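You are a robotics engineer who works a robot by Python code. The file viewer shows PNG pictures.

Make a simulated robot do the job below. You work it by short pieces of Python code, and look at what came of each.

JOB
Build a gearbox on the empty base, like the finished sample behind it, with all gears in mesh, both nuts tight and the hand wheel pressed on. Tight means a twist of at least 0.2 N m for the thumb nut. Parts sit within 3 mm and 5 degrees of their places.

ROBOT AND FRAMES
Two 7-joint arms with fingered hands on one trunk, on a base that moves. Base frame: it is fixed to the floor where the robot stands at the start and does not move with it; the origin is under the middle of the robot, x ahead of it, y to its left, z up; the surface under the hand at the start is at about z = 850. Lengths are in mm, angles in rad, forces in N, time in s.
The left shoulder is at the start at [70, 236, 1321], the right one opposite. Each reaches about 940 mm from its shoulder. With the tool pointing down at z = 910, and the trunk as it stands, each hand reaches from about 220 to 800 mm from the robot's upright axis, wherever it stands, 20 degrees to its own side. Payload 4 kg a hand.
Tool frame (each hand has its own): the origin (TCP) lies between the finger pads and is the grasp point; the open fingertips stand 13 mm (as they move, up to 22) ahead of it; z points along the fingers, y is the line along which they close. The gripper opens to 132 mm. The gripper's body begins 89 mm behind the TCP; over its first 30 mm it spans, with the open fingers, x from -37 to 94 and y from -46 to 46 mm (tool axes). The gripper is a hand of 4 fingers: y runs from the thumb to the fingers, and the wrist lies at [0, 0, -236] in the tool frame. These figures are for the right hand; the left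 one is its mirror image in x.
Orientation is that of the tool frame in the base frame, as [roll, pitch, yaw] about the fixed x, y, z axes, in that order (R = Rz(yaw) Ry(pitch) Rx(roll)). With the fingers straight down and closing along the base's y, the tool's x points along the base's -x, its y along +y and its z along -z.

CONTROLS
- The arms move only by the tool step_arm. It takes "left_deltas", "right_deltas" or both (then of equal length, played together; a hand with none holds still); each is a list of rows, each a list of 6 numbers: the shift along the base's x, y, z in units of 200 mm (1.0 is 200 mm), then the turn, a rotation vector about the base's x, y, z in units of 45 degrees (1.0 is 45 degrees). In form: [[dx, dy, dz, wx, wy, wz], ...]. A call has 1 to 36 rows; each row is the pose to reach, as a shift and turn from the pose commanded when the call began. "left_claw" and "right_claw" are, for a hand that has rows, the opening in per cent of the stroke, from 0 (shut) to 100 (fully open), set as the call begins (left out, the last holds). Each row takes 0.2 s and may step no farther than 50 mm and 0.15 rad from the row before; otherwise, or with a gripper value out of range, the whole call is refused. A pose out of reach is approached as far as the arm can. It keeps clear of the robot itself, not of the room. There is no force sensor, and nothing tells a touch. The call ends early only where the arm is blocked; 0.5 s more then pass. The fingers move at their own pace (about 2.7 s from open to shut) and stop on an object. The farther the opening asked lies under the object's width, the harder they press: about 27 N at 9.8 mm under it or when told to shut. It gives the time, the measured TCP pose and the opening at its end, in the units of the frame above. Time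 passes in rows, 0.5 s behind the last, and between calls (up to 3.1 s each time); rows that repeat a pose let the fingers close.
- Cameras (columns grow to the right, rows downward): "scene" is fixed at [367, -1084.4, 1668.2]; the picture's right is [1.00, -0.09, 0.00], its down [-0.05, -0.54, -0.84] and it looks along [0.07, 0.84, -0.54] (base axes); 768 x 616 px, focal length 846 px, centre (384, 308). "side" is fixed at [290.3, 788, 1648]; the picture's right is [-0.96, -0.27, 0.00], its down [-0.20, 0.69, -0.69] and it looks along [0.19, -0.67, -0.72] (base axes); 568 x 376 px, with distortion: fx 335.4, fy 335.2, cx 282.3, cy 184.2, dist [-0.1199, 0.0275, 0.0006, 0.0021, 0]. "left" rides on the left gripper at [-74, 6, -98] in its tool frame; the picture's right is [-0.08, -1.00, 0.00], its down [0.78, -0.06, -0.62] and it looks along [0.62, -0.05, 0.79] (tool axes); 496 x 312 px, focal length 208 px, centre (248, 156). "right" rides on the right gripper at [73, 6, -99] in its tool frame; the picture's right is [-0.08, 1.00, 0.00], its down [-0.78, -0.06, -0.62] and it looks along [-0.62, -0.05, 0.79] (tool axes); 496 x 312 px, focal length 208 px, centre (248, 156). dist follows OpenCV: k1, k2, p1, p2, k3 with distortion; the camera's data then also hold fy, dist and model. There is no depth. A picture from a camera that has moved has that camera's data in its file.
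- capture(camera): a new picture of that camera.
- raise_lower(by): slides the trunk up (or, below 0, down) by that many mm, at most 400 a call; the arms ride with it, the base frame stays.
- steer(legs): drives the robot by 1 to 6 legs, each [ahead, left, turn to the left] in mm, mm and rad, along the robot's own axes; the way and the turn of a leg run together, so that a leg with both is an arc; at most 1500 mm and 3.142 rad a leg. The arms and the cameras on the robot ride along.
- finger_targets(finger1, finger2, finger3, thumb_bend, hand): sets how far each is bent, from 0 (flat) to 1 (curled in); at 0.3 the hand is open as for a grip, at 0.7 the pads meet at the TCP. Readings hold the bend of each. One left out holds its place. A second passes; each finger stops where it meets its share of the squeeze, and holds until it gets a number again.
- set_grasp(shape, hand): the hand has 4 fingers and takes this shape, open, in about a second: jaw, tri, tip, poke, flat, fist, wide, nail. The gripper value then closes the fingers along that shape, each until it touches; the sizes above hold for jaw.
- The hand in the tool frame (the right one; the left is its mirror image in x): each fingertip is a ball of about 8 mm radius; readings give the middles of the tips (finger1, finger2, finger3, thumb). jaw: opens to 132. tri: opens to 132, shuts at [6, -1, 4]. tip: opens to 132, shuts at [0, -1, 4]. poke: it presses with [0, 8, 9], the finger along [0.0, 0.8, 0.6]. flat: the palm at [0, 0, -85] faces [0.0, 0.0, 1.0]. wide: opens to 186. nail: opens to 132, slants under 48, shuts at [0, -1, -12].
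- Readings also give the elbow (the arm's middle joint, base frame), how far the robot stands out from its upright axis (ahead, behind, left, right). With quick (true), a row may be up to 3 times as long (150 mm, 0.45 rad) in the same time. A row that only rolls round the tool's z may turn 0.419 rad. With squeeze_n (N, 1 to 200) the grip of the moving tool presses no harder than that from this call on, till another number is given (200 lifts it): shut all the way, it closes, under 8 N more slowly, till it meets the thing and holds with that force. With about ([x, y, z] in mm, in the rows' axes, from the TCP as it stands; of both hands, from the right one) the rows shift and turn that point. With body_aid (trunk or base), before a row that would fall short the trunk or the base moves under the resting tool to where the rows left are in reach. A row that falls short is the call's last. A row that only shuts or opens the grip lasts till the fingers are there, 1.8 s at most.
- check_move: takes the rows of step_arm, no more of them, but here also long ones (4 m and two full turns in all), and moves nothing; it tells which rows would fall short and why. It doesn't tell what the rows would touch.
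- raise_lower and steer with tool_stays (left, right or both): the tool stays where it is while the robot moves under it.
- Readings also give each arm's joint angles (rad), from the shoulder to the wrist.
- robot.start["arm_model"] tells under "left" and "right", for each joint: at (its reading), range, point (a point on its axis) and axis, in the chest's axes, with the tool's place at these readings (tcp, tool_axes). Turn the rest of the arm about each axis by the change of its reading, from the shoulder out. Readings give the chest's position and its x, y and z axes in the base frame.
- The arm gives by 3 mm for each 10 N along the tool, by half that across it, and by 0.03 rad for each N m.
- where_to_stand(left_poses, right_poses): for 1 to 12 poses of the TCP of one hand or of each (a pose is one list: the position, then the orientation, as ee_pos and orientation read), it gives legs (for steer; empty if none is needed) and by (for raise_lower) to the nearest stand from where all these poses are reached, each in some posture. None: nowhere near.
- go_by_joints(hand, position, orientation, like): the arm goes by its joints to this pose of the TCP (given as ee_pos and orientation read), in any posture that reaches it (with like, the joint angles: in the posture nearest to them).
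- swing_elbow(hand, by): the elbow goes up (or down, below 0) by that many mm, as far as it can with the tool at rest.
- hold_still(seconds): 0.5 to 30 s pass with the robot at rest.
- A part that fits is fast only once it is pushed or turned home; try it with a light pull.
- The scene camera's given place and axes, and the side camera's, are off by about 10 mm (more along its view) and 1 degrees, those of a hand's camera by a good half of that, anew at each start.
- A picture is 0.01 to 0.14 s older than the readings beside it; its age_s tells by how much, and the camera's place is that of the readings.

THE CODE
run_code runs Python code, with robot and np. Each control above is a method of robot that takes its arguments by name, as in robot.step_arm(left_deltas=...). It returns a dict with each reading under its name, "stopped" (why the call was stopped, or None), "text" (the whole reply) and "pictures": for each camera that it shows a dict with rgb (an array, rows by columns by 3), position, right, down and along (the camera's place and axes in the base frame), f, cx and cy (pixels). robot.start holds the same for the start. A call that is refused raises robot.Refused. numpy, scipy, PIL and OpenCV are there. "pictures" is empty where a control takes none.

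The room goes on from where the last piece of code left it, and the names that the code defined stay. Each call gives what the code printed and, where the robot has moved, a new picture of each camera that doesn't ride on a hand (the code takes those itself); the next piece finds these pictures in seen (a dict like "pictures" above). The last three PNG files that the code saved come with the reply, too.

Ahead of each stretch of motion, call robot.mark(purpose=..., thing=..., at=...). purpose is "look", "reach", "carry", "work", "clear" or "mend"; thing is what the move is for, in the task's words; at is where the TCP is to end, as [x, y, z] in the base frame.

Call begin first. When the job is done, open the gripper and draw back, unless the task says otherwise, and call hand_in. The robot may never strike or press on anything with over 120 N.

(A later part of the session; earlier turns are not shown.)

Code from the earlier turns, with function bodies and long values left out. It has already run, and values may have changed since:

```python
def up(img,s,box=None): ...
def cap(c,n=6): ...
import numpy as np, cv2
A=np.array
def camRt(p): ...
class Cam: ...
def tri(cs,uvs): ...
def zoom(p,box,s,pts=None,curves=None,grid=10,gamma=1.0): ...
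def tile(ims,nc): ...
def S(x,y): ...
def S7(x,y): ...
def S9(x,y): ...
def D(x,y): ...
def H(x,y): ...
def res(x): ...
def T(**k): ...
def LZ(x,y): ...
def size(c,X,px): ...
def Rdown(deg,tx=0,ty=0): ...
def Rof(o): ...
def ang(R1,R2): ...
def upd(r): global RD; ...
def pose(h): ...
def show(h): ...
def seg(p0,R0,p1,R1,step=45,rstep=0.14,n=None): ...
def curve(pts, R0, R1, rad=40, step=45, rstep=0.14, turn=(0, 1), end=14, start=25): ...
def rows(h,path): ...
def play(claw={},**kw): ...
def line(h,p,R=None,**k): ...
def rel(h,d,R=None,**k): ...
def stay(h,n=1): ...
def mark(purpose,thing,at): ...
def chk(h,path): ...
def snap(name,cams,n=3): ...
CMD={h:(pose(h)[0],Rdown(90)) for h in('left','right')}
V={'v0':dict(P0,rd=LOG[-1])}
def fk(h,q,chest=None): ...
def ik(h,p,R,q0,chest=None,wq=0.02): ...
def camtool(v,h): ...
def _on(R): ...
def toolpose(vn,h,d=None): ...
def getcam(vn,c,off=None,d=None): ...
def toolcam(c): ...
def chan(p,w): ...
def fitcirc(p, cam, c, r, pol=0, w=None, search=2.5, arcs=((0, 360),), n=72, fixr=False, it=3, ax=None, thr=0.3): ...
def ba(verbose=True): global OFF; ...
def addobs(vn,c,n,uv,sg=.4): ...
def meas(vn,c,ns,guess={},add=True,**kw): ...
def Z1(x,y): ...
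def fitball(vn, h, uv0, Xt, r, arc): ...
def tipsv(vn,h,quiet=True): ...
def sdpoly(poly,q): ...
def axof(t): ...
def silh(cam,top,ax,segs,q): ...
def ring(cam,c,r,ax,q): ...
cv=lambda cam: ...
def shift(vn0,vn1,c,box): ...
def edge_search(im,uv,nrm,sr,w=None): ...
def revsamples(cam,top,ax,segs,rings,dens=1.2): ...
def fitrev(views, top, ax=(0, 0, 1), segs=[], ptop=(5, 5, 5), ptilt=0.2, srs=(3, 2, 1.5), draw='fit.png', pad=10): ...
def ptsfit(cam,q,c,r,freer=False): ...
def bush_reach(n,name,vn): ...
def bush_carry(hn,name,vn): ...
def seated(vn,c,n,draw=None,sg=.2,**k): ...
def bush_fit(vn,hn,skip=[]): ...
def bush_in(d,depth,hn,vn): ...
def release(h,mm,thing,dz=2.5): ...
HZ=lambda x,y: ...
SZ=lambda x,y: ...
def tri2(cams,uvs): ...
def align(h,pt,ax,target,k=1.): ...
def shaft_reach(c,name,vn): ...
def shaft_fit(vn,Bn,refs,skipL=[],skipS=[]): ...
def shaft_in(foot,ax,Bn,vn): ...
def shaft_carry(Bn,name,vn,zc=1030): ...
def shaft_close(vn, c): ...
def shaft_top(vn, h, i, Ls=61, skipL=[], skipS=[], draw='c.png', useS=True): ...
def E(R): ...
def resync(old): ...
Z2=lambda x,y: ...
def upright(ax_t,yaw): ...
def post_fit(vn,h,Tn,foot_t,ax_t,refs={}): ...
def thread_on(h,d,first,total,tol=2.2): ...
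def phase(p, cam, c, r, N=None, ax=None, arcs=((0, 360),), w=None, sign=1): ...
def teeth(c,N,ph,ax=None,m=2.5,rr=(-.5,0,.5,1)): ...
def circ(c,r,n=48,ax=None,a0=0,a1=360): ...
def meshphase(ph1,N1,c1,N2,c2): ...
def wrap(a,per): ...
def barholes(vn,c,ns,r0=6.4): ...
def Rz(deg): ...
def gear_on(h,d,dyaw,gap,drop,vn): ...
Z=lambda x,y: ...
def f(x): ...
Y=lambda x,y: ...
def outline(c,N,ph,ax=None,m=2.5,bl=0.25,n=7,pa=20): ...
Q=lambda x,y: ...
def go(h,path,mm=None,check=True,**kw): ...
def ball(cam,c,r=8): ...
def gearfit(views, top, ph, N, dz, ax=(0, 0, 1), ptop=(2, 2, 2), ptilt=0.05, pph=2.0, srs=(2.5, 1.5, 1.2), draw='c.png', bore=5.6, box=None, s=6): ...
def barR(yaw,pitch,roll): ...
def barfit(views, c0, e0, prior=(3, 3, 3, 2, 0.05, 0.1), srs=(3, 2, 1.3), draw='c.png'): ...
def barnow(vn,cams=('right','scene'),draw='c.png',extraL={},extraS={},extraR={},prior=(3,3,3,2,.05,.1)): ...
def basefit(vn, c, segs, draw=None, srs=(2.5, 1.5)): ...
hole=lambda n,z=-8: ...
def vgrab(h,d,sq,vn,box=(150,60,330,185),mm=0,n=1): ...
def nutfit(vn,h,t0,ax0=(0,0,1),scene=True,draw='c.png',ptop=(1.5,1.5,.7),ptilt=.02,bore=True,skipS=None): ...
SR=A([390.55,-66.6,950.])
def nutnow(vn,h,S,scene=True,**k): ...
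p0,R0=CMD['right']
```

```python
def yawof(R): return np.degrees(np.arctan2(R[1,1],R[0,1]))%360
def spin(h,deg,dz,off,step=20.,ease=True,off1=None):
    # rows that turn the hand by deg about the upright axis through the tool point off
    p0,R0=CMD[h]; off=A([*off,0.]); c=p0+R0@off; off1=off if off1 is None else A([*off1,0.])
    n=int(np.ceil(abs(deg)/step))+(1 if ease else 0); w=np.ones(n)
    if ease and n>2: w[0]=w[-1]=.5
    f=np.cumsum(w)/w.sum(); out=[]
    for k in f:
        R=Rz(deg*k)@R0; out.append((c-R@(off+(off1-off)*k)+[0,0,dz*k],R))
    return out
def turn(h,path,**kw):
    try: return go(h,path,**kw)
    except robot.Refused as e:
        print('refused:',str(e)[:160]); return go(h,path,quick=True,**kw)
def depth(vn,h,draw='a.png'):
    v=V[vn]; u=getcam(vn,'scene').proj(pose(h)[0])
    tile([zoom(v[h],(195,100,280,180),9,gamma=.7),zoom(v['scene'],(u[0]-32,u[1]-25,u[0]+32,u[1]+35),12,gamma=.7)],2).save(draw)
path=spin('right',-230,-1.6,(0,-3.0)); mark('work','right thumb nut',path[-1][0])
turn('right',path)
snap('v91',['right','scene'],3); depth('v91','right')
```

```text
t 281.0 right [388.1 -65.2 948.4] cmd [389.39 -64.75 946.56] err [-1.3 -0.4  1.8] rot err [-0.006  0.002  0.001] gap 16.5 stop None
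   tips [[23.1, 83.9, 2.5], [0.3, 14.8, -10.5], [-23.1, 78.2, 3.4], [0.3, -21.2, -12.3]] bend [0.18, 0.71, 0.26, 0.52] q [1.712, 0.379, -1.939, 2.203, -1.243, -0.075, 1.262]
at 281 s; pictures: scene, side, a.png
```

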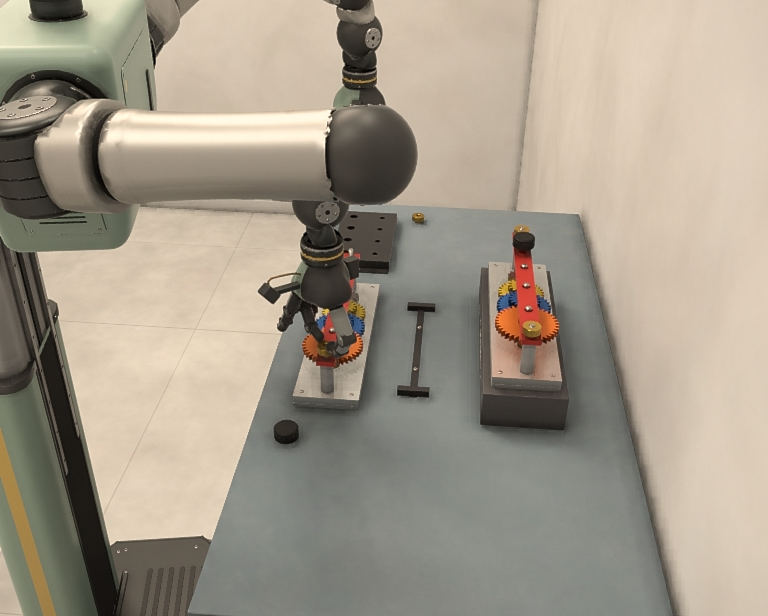

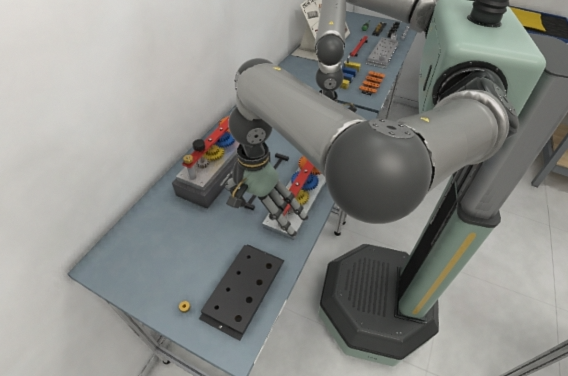

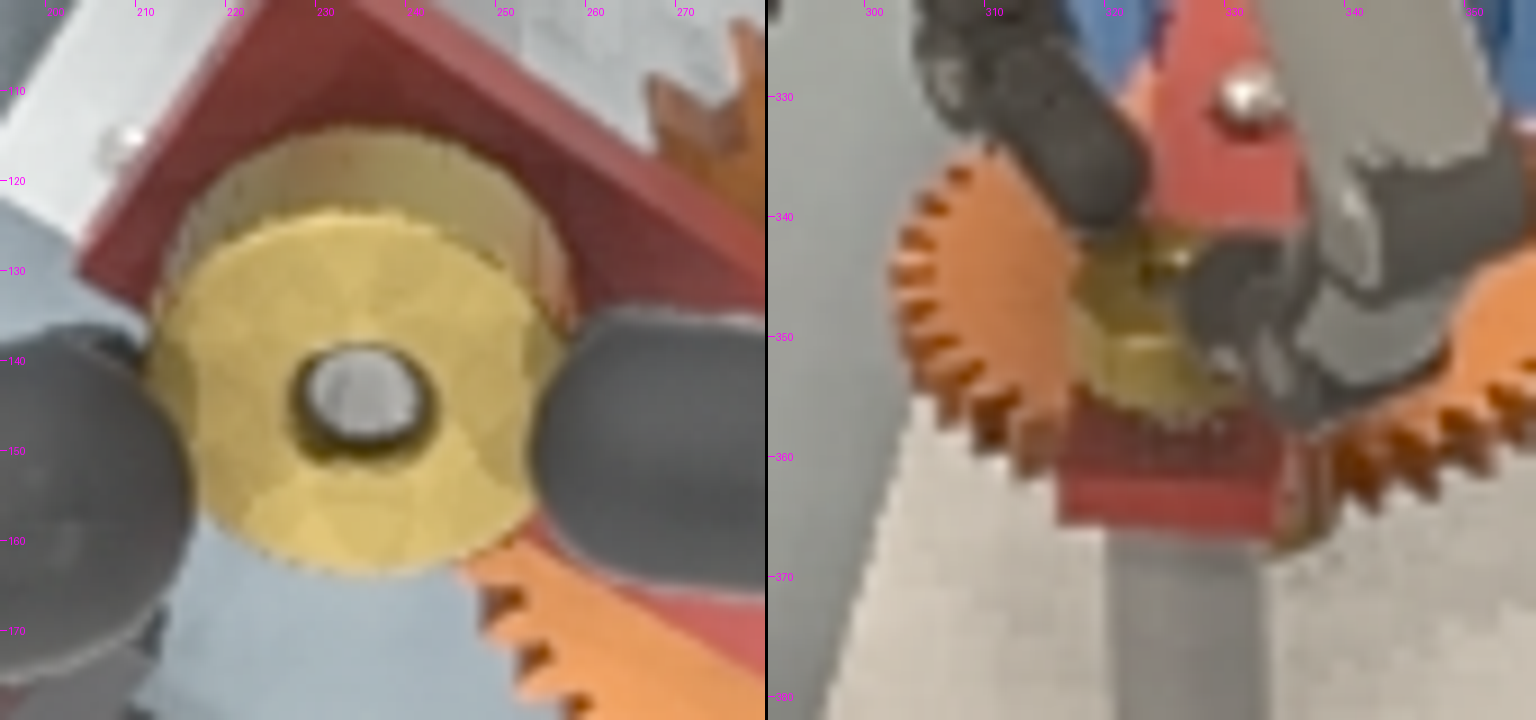

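```python
def studdepth(vn,h,c0=(0,-3,-4.3),draw=None):
    # height of the nut's top over the stud's top, from the hand camera alone (tool frame, z flipped up)
    tc=toolcam(h); F=np.diag([1,-1,-1.]); cam=Cam(V['v0'][h],R=F@tc.R,t=F@tc.t); c=F@A(c0,float); w=cam.proj(c); pic=V[vn][h]
    import io,contextlib
    with contextlib.redirect_stdout(io.StringIO()):
        top,_=fitrev([dict(p=pic,cam=cam,rings=[(0,13,[(-140,-40),(50,130)])])],c,ptop=(2,2,.01),ptilt=1e-4,draw=None)
        best=None
        for dz in(-4,-2.5,-1,.5,2):
            g=fitcirc(pic,cam,top+[0,0,dz],3.0,-1,[0,0,1],search=.9,it=3,fixr=True)
            if g is not None and (best is None or g['mad']/g['n']<best[0]['mad']/best[0]['n']): best=(g,dz)
    g=best[0]; d=cam.ray(g['uv']); s=(top[0]-cam.t[0])/d[0]; P=cam.t+s*d
    print(vn,'nut top over stud top',round(top[2]-P[2],2),'side',round(P[1]-top[1],2),'mad',round(g['mad'],2),g['n'],'nut',(F@top).round(2))
    return zoom(pic,(w[0]-28,w[1]-26,w[0]+28,w[1]+24),9,curves=[g['pts'],cam.proj(circ(top,13,60))],gamma=.8)
tile([studdepth(n,'right') for n in('v90','v91')],2).save('a.png')
```

```text
v90 nut top over stud top 2.0 side -0.07 mad 0.05 64 nut [ 0.23 -2.98 -4.3 ]
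v91 nut top over stud top 1.27 side -0.27 mad 0.06 72 nut [-0.02 -3.02 -4.3 ]
at 281 s; pictures: a.png
```

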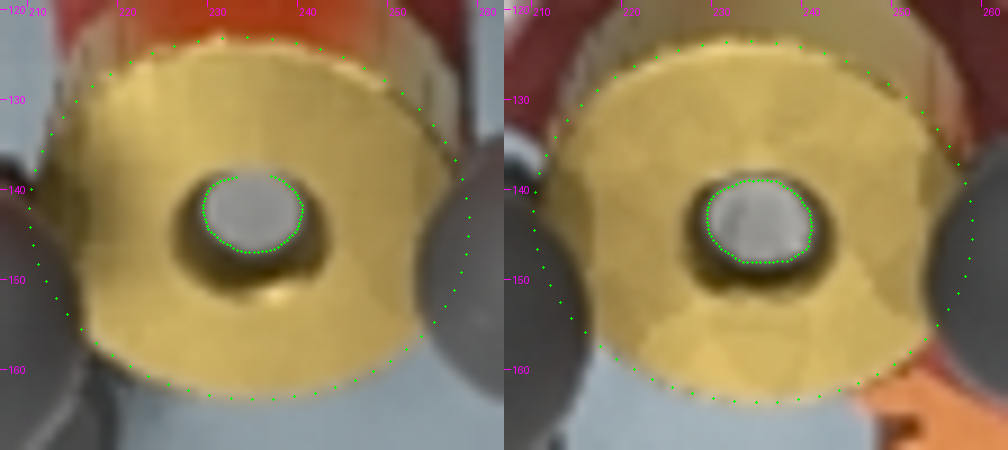

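```python
p0,R0=CMD['right']
go('right',[(p0+[0,0,1.4],R0)]*3,mm=28)
print(RD['right_finger_gap'])
```

```text
t 282.0 right [390.  -63.1 947.5] cmd [389.39 -64.75 947.96] err [ 0.6  1.7 -0.5] rot err [-0.002  0.001  0.005] gap 24.2 stop None
   tips [[23.0, 86.7, -0.4], [-0.2, 19.8, -10.9], [-23.3, 84.7, 0.0], [0.0, -24.7, -11.5]] bend [0.15, 0.68, 0.2, 0.5] q [1.712, 0.379, -1.937, 2.203, -1.243, -0.075, 1.258]
24.2
at 282 s; pictures: scene, side
```

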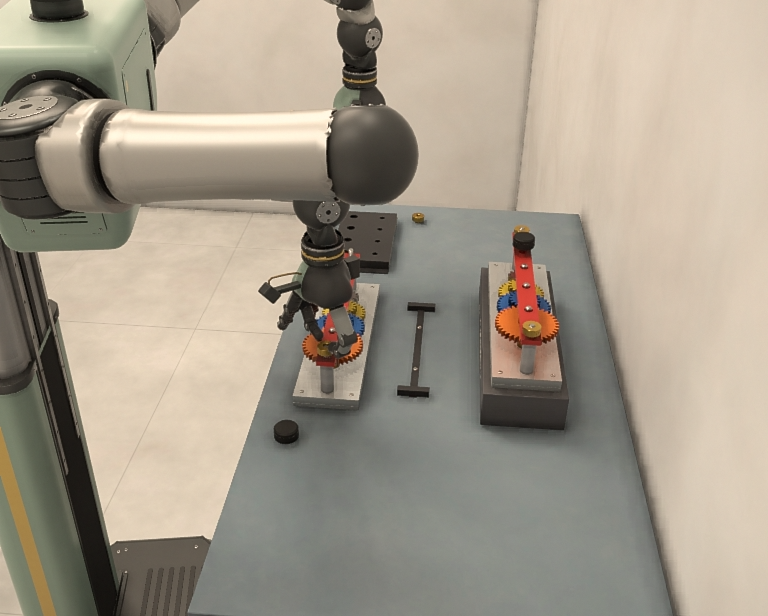

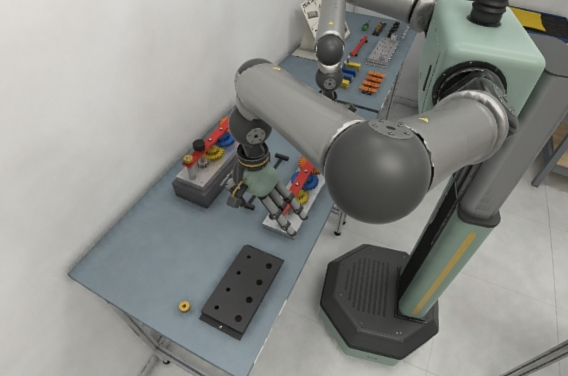

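```python
path=spin('right',235,-1.0,(0,-3.0),off1=(0,-2.0),step=23); turn('right',path)
snap('v92',['right','scene'],3); ims=[studdepth('v92','right',c0=(0,-2,-4.6))]
go('right',stay('right'),mm=7,squeeze_n=14,check=False)
snap('v93',['right','scene'],3); ims.append(studdepth('v93','right',c0=(0,-2,-4.6))); tile(ims,2).save('a.png')
```

```text
t 284.9 right [392.2 -68.1 947.9] cmd [392.88 -67.52 946.96] err [-0.7 -0.6  0.9] rot err [-0.007  0.002  0.009] gap 27.6 stop None
   tips [[23.4, 101.3, -11.0], [0.3, 22.7, -10.6], [-23.0, 101.4, -11.9], [-0.1, -23.8, -13.2]] bend [0.02, 0.67, 0.01, 0.5] q [1.957, 0.271, -2.203, 2.224, -0.944, 0.007, -2.8]
v92 nut top over stud top 1.34 side -0.02 mad 0.03 72 nut [ 0.67 -1.98 -4.6 ]
t 286.2 right [392.1 -67.9 947.6] cmd [392.88 -67.52 946.96] err [-0.8 -0.4  0.6] rot err [-0.007  0.004  0.006] gap 18.4 stop None
   tips [[23.2, 92.4, -3.7], [-0.3, 15.6, -11.1], [-23.1, 93.5, -5.0], [-0.7, -21.5, -11.8]] bend [0.1, 0.71, 0.11, 0.52] q [1.957, 0.271, -2.203, 2.222, -0.944, 0.007, -2.796]
v93 nut top over stud top 1.34 side -0.01 mad 0.06 72 nut [ 0.33 -1.99 -4.6 ]
at 286 s; pictures: scene, side, a.png
```

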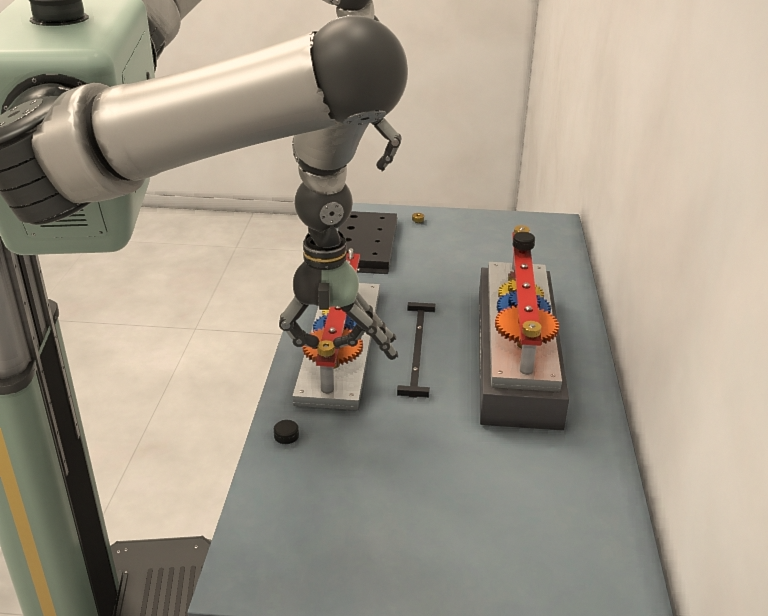

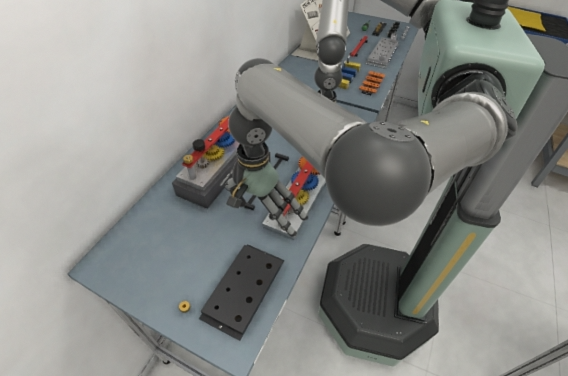

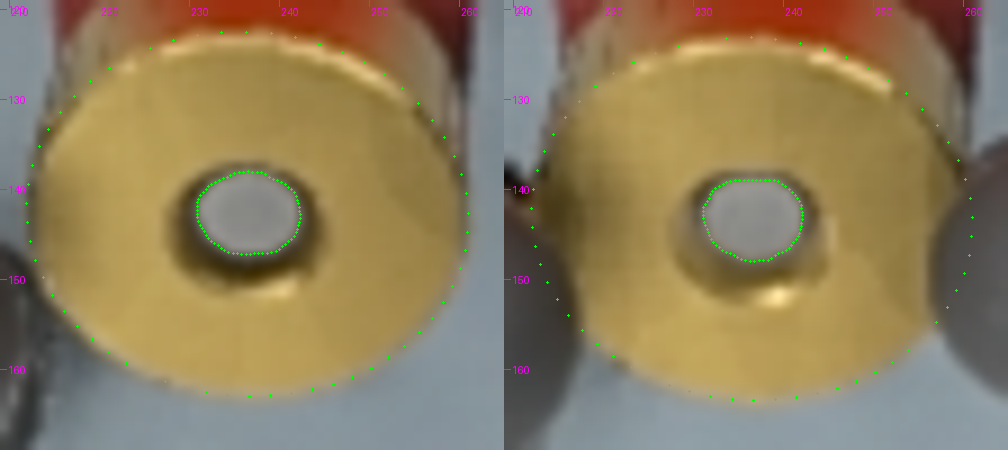

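```python
def regrip(h,deg,dz,off,sq=14,mm=7,op=28):
    turn(h,stay(h)+spin(h,deg,dz,off,step=23),mm=op)
def stroke(h,deg,dz,off,sq=14,mm=7,step=20):
    turn(h,stay(h)+spin(h,-deg,dz,off,step=step),mm=mm,squeeze_n=sq)
turn('right',spin('right',-235,-.8,(0,-2.0)))
snap('v94',['right','scene'],3); ims=[studdepth('v94','right',c0=(0,-2,-4.6))]
regrip('right',235,-.4,(0,-2.0))
snap('v95',['right','scene'],3); ims.append(studdepth('v95','right',c0=(0,-2,-4.6))); tile(ims,2).save('a.png')
```

```text
t 289.3 right [390.8 -66.2 947. ] cmd [389.89 -65.62 946.16] err [ 0.9 -0.6  0.8] rot err [-0.001 -0.001 -0.001] gap 17.0 stop None
   tips [[23.9, 89.2, -1.5], [-0.3, 15.6, -11.1], [-22.7, 76.9, 4.0], [-0.7, -19.8, -11.6]] bend [0.15, 0.71, 0.26, 0.53] q [1.726, 0.386, -1.944, 2.211, -1.232, -0.072, 1.262]
v94 nut top over stud top 0.66 side -0.15 mad 0.05 72 nut [ 0.57 -1.73 -4.6 ]
t 293.2 right [393.3 -67.4 946.9] cmd [392.88 -67.52 945.76] err [0.4 0.1 1.1] rot err [-0.002  0.005  0.009] gap 27.9 stop None
   tips [[23.2, 101.9, -11.5], [-0.1, 21.6, -10.9], [-22.5, 101.3, -12.2], [0.3, -23.8, -12.3]] bend [0.01, 0.67, 0.02, 0.5] q [1.953, 0.271, -2.204, 2.222, -0.941, 0.002, -2.805]
v95 nut top over stud top 0.63 side 0.1 mad 0.05 72 nut [-0.76 -2.15 -4.6 ]
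at 293 s; pictures: scene, side, a.png
```

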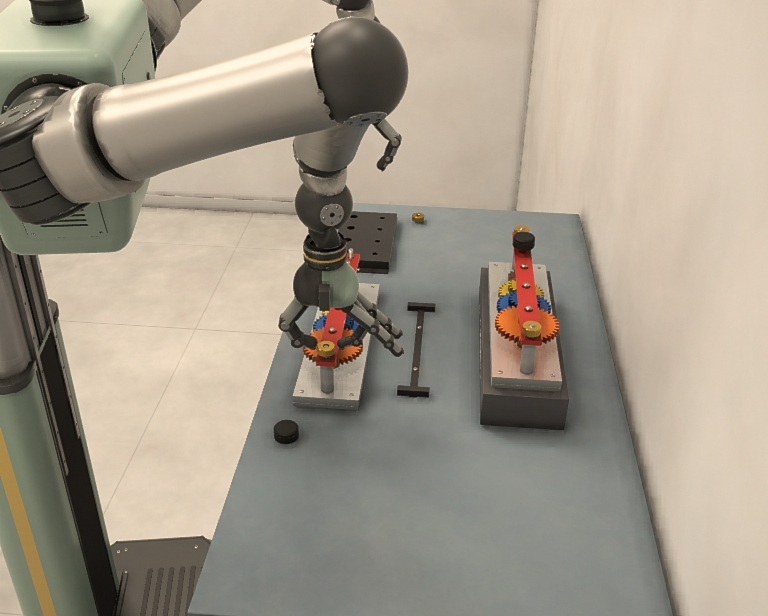

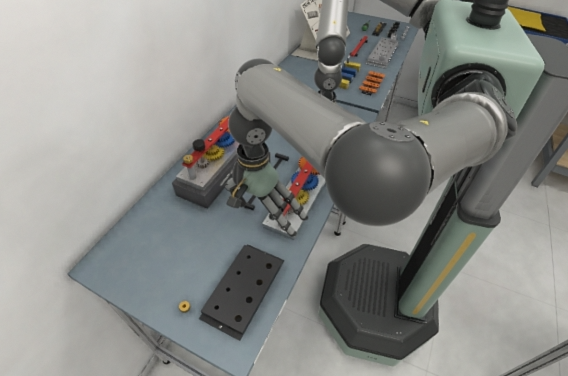

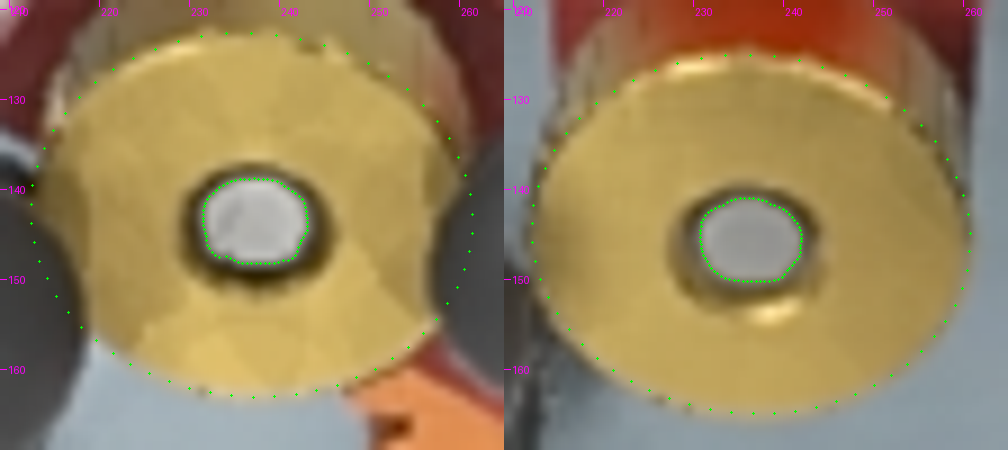

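```python
stroke('right',235,-.7,(0,-2.0))
snap('v96',['right','scene'],3); ims=[studdepth('v96','right',c0=(0,-2,-4.6))]; depth('v96','right','b.png'); tile(ims,1).save('a.png')
```

```text
t 296.9 right [389.4 -64.8 946. ] cmd [389.89 -65.62 945.06] err [-0.5  0.8  0.9] rot err [-0.004 -0.004  0.001] gap 17.4 stop None
   tips [[23.4, 79.4, 3.0], [-0.2, 16.2, -11.3], [-23.0, 85.1, 0.8], [-0.2, -20.6, -12.5]] bend [0.25, 0.71, 0.2, 0.52] q [1.717, 0.38, -1.936, 2.21, -1.246, -0.077, 1.267]
v96 nut top over stud top -0.14 side -0.09 mad 0.08 72 nut [-0.05 -2.16 -4.6 ]
at 297 s; pictures: scene, side, b.png, a.png
```

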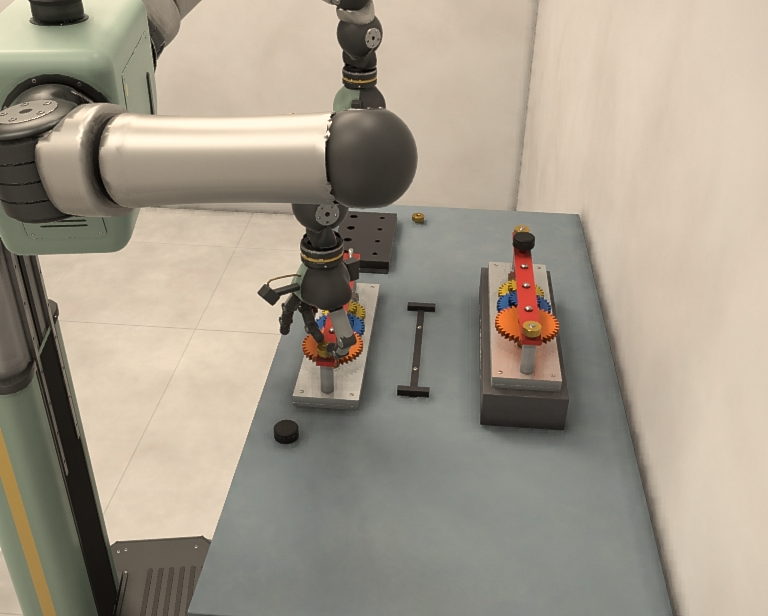

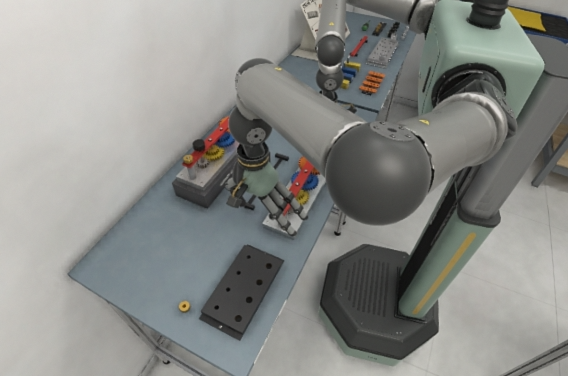

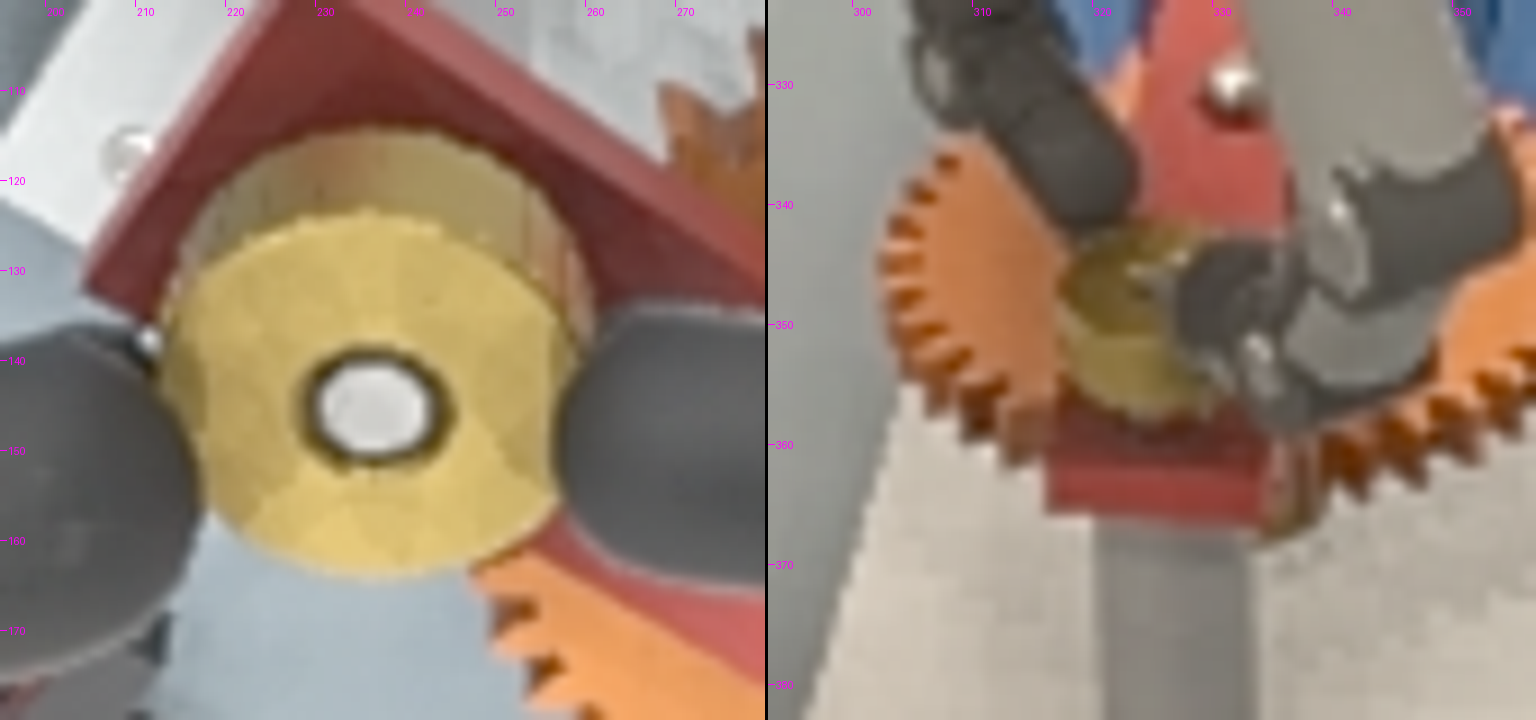

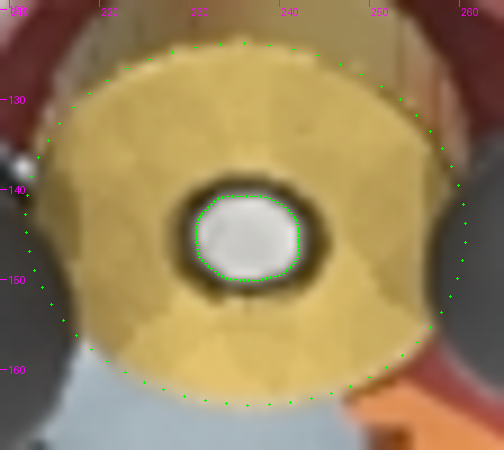

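```python
regrip('right',238,-.6,(0,-2.0))
stroke('right',238,-.7,(0,-2.0),sq=27,mm=5)
snap('v97',['right','scene'],3); ims=[studdepth('v97','right',c0=(0,-2,-4.6))]; depth('v97','right','b.png'); tile(ims,1).save('a.png')
```

```text
t 300.9 right [393.  -67.  944.7] cmd [392.88 -67.42 944.46] err [0.1 0.4 0.2] rot err [-0.003  0.004  0.003] gap 27.5 stop None
   tips [[23.3, 101.9, -11.4], [-0.8, 21.6, -9.5], [-22.9, 101.8, -9.5], [-0.2, -24.5, -12.4]] bend [0.01, 0.67, 0.02, 0.5] q [1.946, 0.265, -2.211, 2.215, -0.935, -0.003, -2.852]
t 304.6 right [388.8 -66.  944.4] cmd [389.89 -65.62 943.76] err [-1.1 -0.4  0.6] rot err [ 0.    -0.003 -0.003] gap 18.5 stop None
   tips [[23.3, 95.6, -5.5], [-0.7, 15.9, -10.7], [-23.1, 97.4, -6.7], [0.2, -21.2, -12.6]] bend [0.08, 0.71, 0.07, 0.52] q [1.703, 0.384, -1.939, 2.204, -1.243, -0.089, 1.262]
v97 nut top over stud top -0.73 side -0.4 mad 0.06 72 nut [-0.39 -2.42 -4.6 ]
at 305 s; pictures: scene, side, b.png, a.png
```

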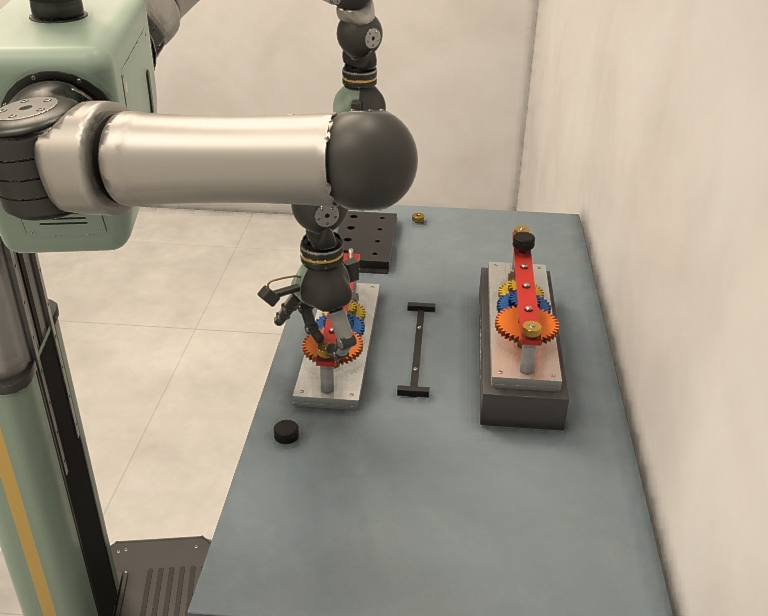

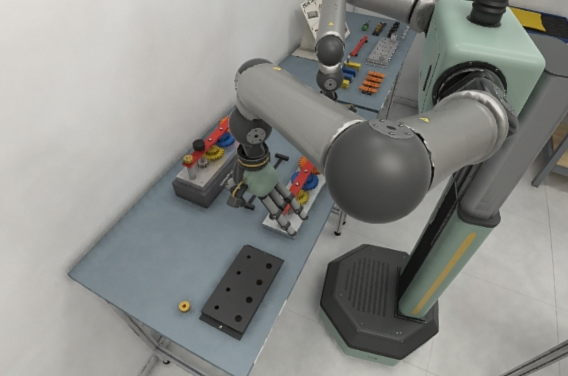

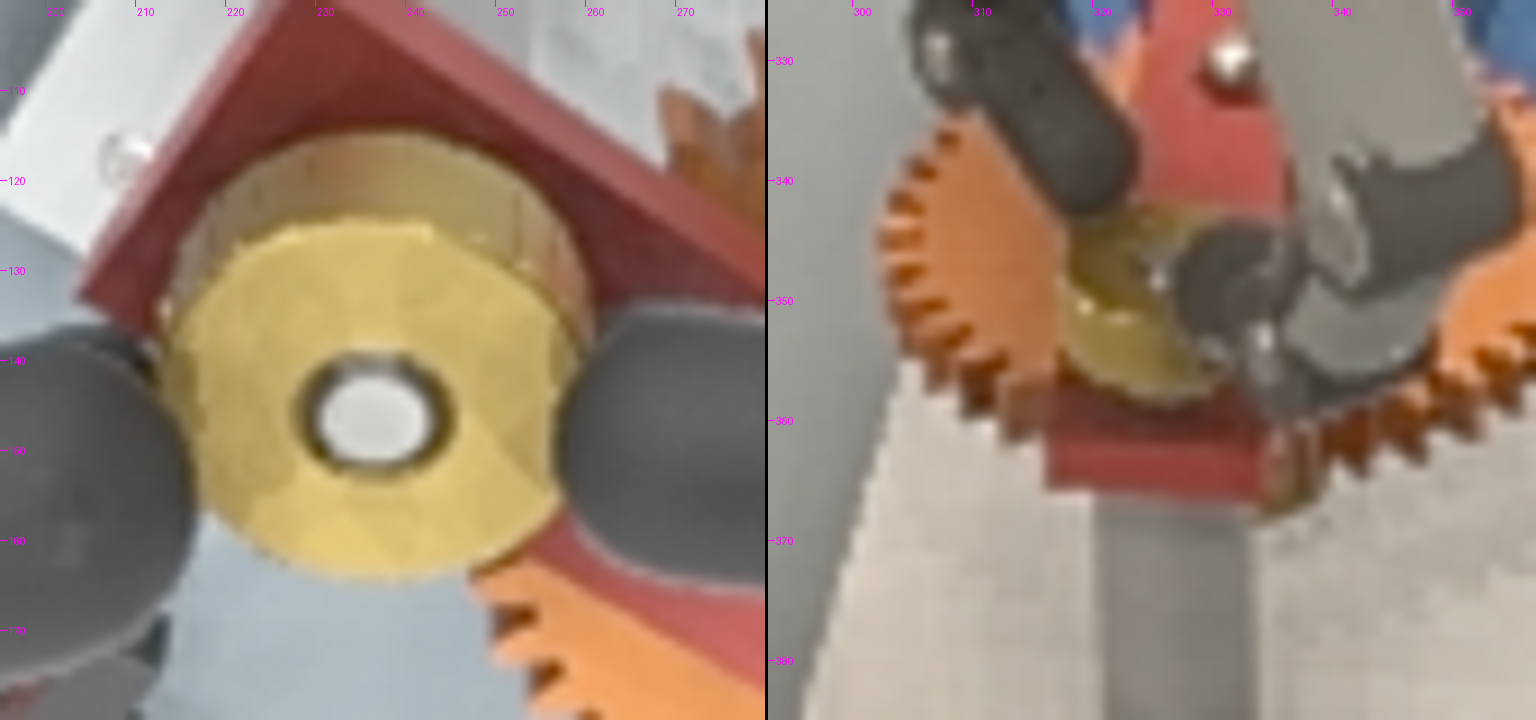

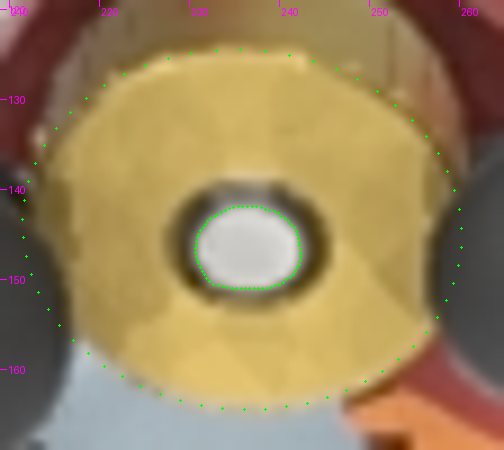

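```python
regrip('right',180,-.5,(0,-2.0))
stroke('right',180,-.2,(0,-2.0),sq=27,mm=5,step=15)
snap('v98',['right','scene'],3); ims=[studdepth('v98','right',c0=(0,-2,-4.6))]; depth('v98','right','b.png')
zoom(V['v98']['right'],(0,0,496,312),3,grid=20).save('a.png')
```

```text
t 307.9 right [391.4 -68.6 943.5] cmd [391.89 -69.08 943.26] err [-0.5  0.5  0.2] rot err [0.003 0.004 0.008] gap 27.7 stop None
   tips [[23.4, 102.9, -12.6], [-0.2, 21.4, -10.0], [-23.7, 98.5, -7.1], [-0.2, -23.9, -12.3]] bend [0.01, 0.67, 0.05, 0.5] q [1.871, 0.321, -2.135, 2.213, -1.026, -0.033, -1.871]
t 311.6 right [389.5 -65.5 945. ] cmd [389.89 -65.62 943.06] err [-0.4  0.1  1.9] rot err [ 0.004 -0.001 -0.001] gap 17.7 stop None
   tips [[23.1, 92.4, -4.6], [-0.4, 15.7, -10.4], [-22.9, 95.9, -7.1], [-0.4, -20.9, -12.2]] bend [0.12, 0.71, 0.08, 0.52] q [1.709, 0.391, -1.934, 2.21, -1.243, -0.082, 1.26]
v98 nut top over stud top -1.47 side -0.29 mad 0.06 72 nut [-0.36 -2.32 -4.6 ]
at 312 s; pictures: scene, side, b.png, a.png
```

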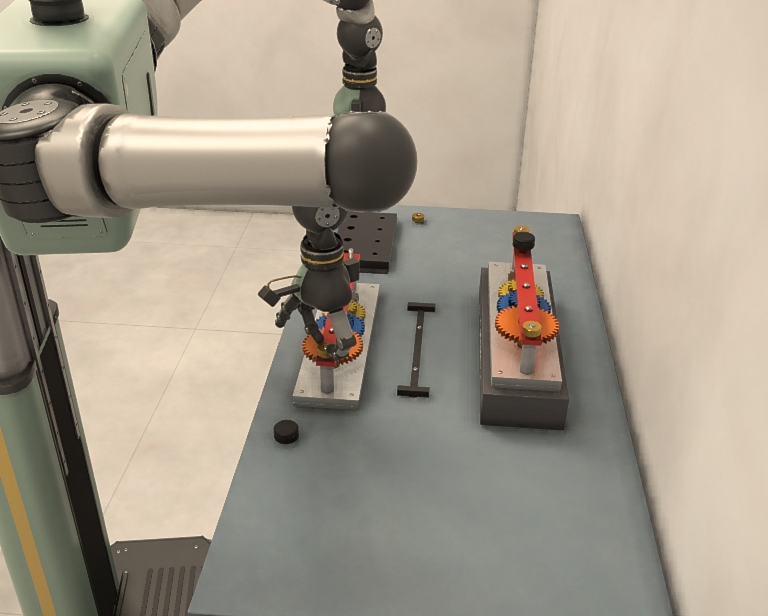

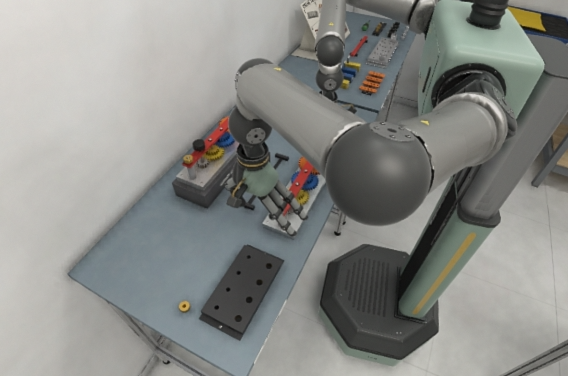

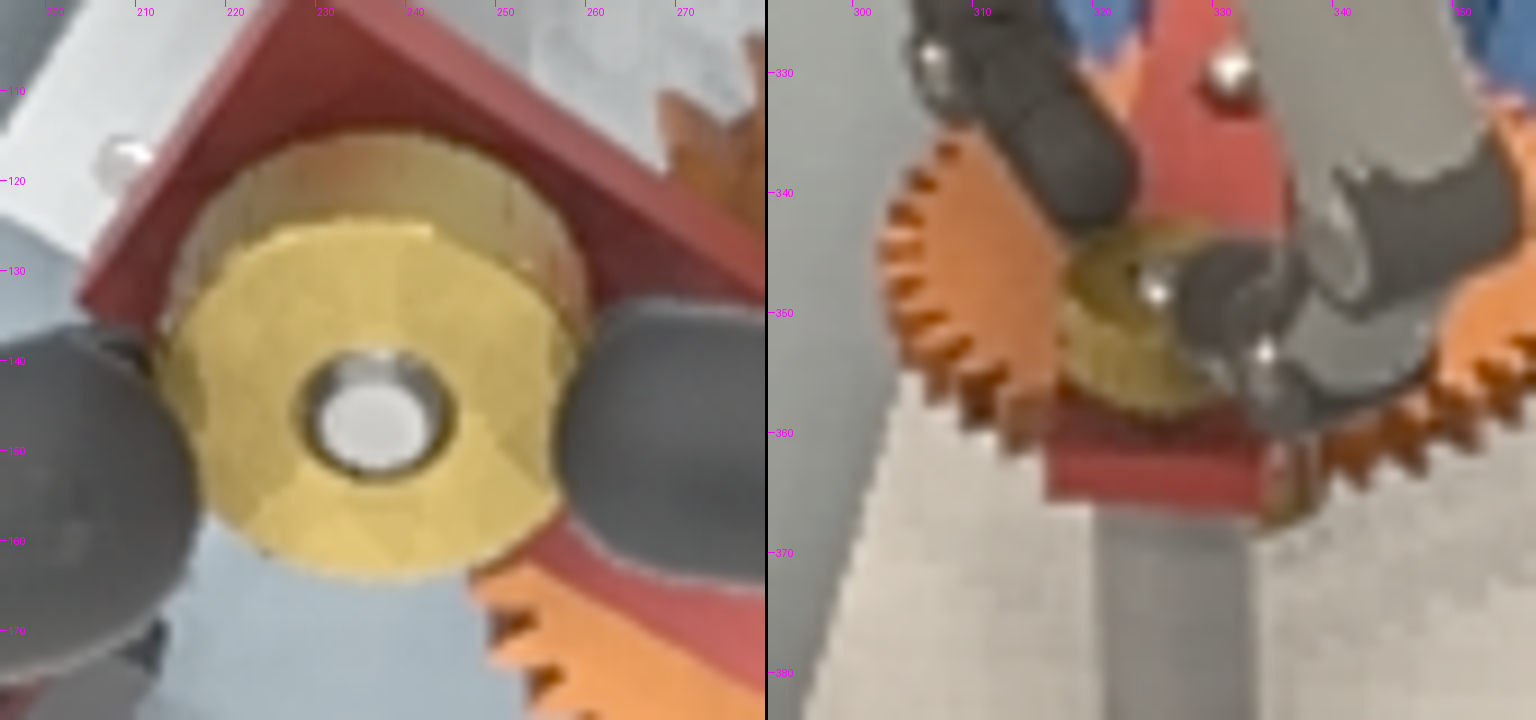

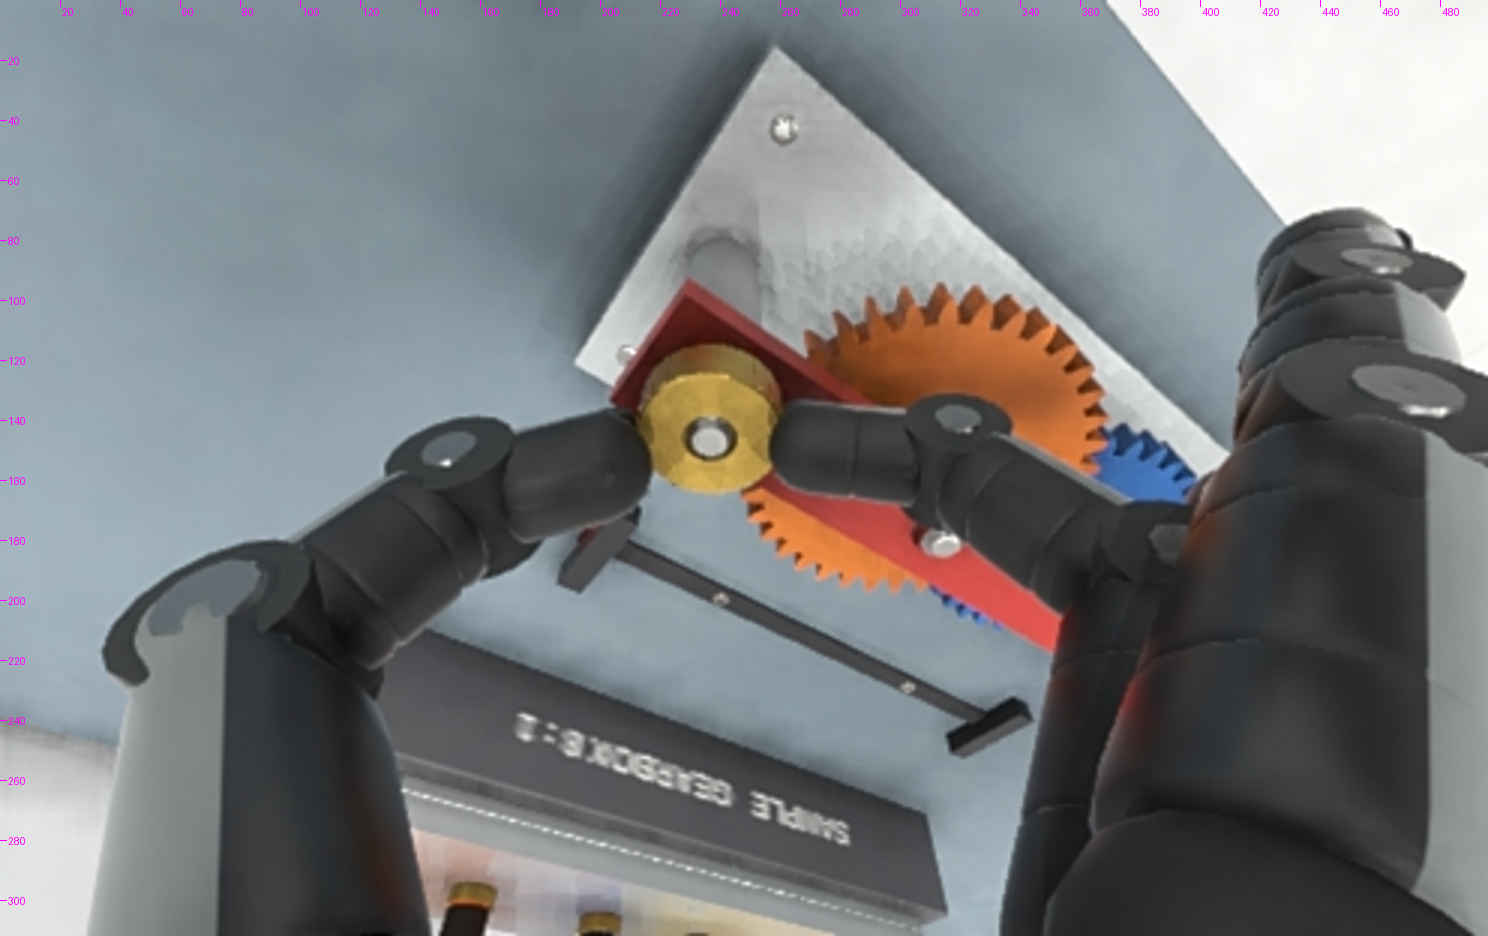

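```python
regrip('right',230,-.5,(0,-2.0))
stroke('right',230,-.4,(0,-2.0),sq=27,mm=5,step=18)
snap('v99',['right','scene'],3); ims=[studdepth('v99','right',c0=(0,-2,-4.6))]; depth('v99','right','b.png')
```

```text
t 315.3 right [392.1 -66.8 944. ] cmd [392.86 -67.7  942.56] err [-0.8  0.9  1.4] rot err [-0.005  0.     0.007] gap 28.0 stop None
   tips [[23.0, 101.8, -11.9], [0.5, 21.7, -11.1], [-24.1, 103.0, -11.5], [-0.1, -23.6, -12.8]] bend [0.01, 0.66, 0.01, 0.5] q [1.932, 0.269, -2.203, 2.211, -0.949, -0.014, -2.721]
t 319.2 right [389.2 -64.9 944. ] cmd [389.89 -65.62 942.16] err [-0.7  0.7  1.8] rot err [-0.002 -0.001  0.001] gap 17.7 stop None
   tips [[22.8, 98.1, -8.4], [0.3, 14.8, -11.6], [-23.8, 95.4, -6.7], [-0.6, -20.6, -13.2]] bend [0.06, 0.71, 0.09, 0.52] q [1.714, 0.384, -1.939, 2.208, -1.241, -0.079, 1.262]
v99 nut top over stud top -2.27 side -0.24 mad 0.07 72 nut [-0.39 -2.75 -4.6 ]
at 319 s; pictures: scene, side, b.png
```

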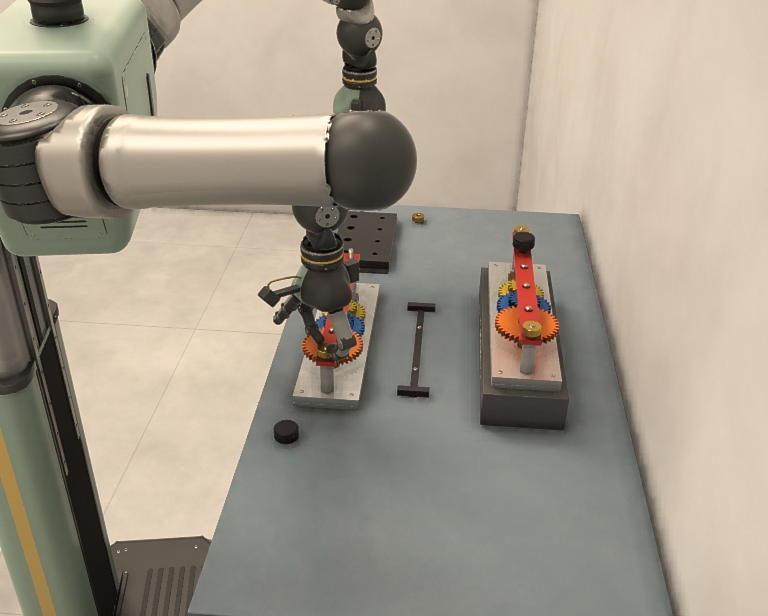

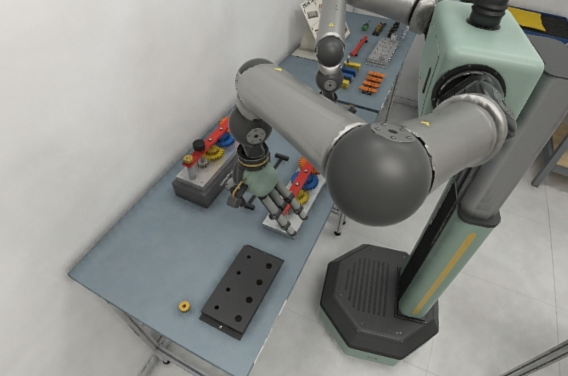

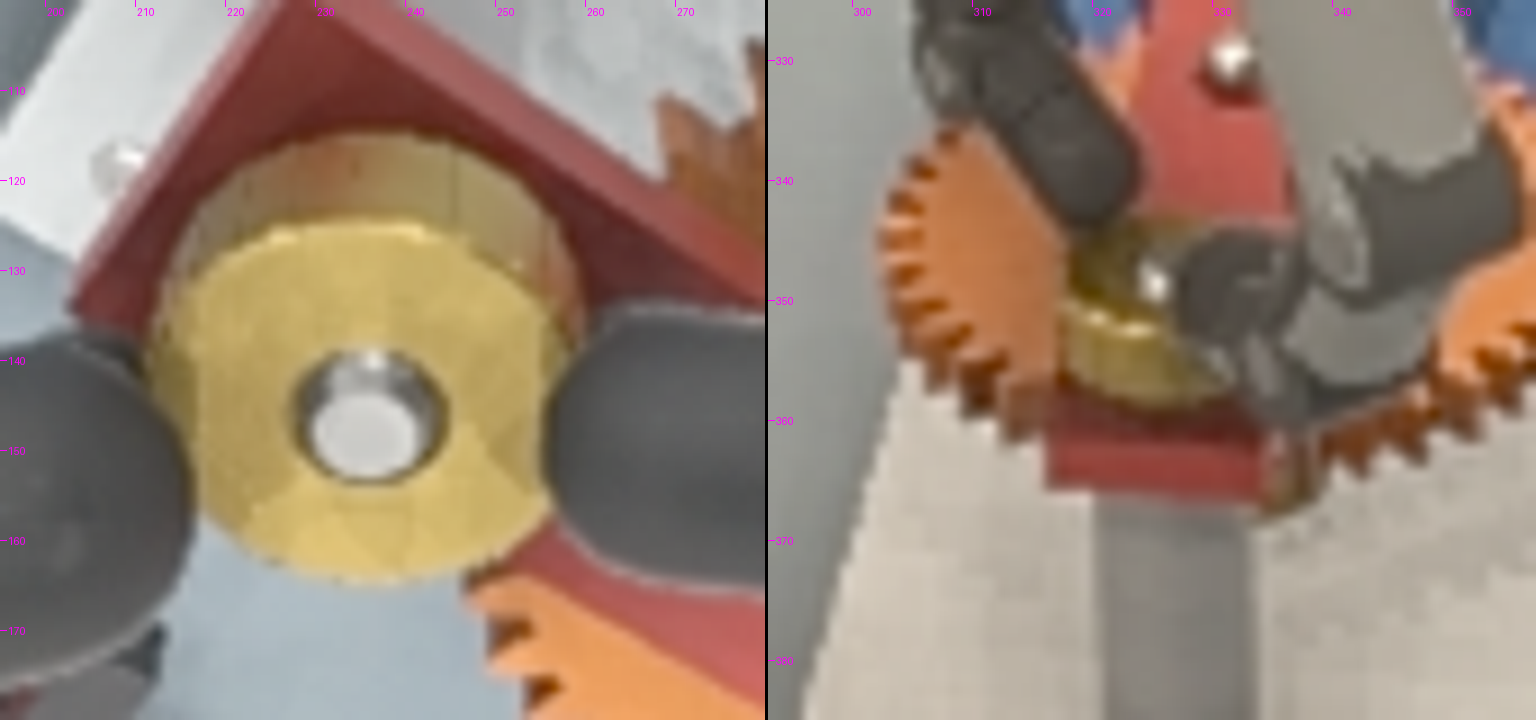

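```python
regrip('right',240,-.1,(0,-2.0))
stroke('right',240,-.6,(0,-2.0),sq=27,mm=5,step=18)
snap('v100',['right','scene'],3); ims=[studdepth('v100','right',c0=(0,-2,-4.6))]; depth('v100','right','b.png')
```

```text
t 323.0 right [392.9 -67.4 941.6] cmd [392.89 -67.35 942.06] err [ 0.  -0.1 -0.5] rot err [-0.004  0.002  0.007] gap 28.4 stop None
   tips [[22.8, 98.1, -8.4], [-0.1, 22.1, -11.2], [-23.2, 102.4, -11.8], [0.7, -23.3, -13.0]] bend [0.05, 0.67, 0.01, 0.5] q [1.941, 0.262, -2.215, 2.213, -0.935, -0.01, -2.889]
t 327.1 right [391.6 -65.8 943. ] cmd [389.89 -65.62 941.46] err [ 1.7 -0.2  1.5] rot err [-0.006  0.002  0.009] gap 18.5 stop None
   tips [[23.4, 89.0, -2.4], [-0.3, 16.9, -11.0], [-23.5, 93.3, -4.1], [-0.2, -19.6, -11.3]] bend [0.16, 0.71, 0.11, 0.53] q [1.7, 0.386, -1.927, 2.201, -1.257, -0.084, 1.251]
v100 nut top over stud top -2.74 side -0.2 mad 0.06 72 nut [ 0.36 -1.66 -4.6 ]
at 327 s; pictures: scene, side, b.png
```

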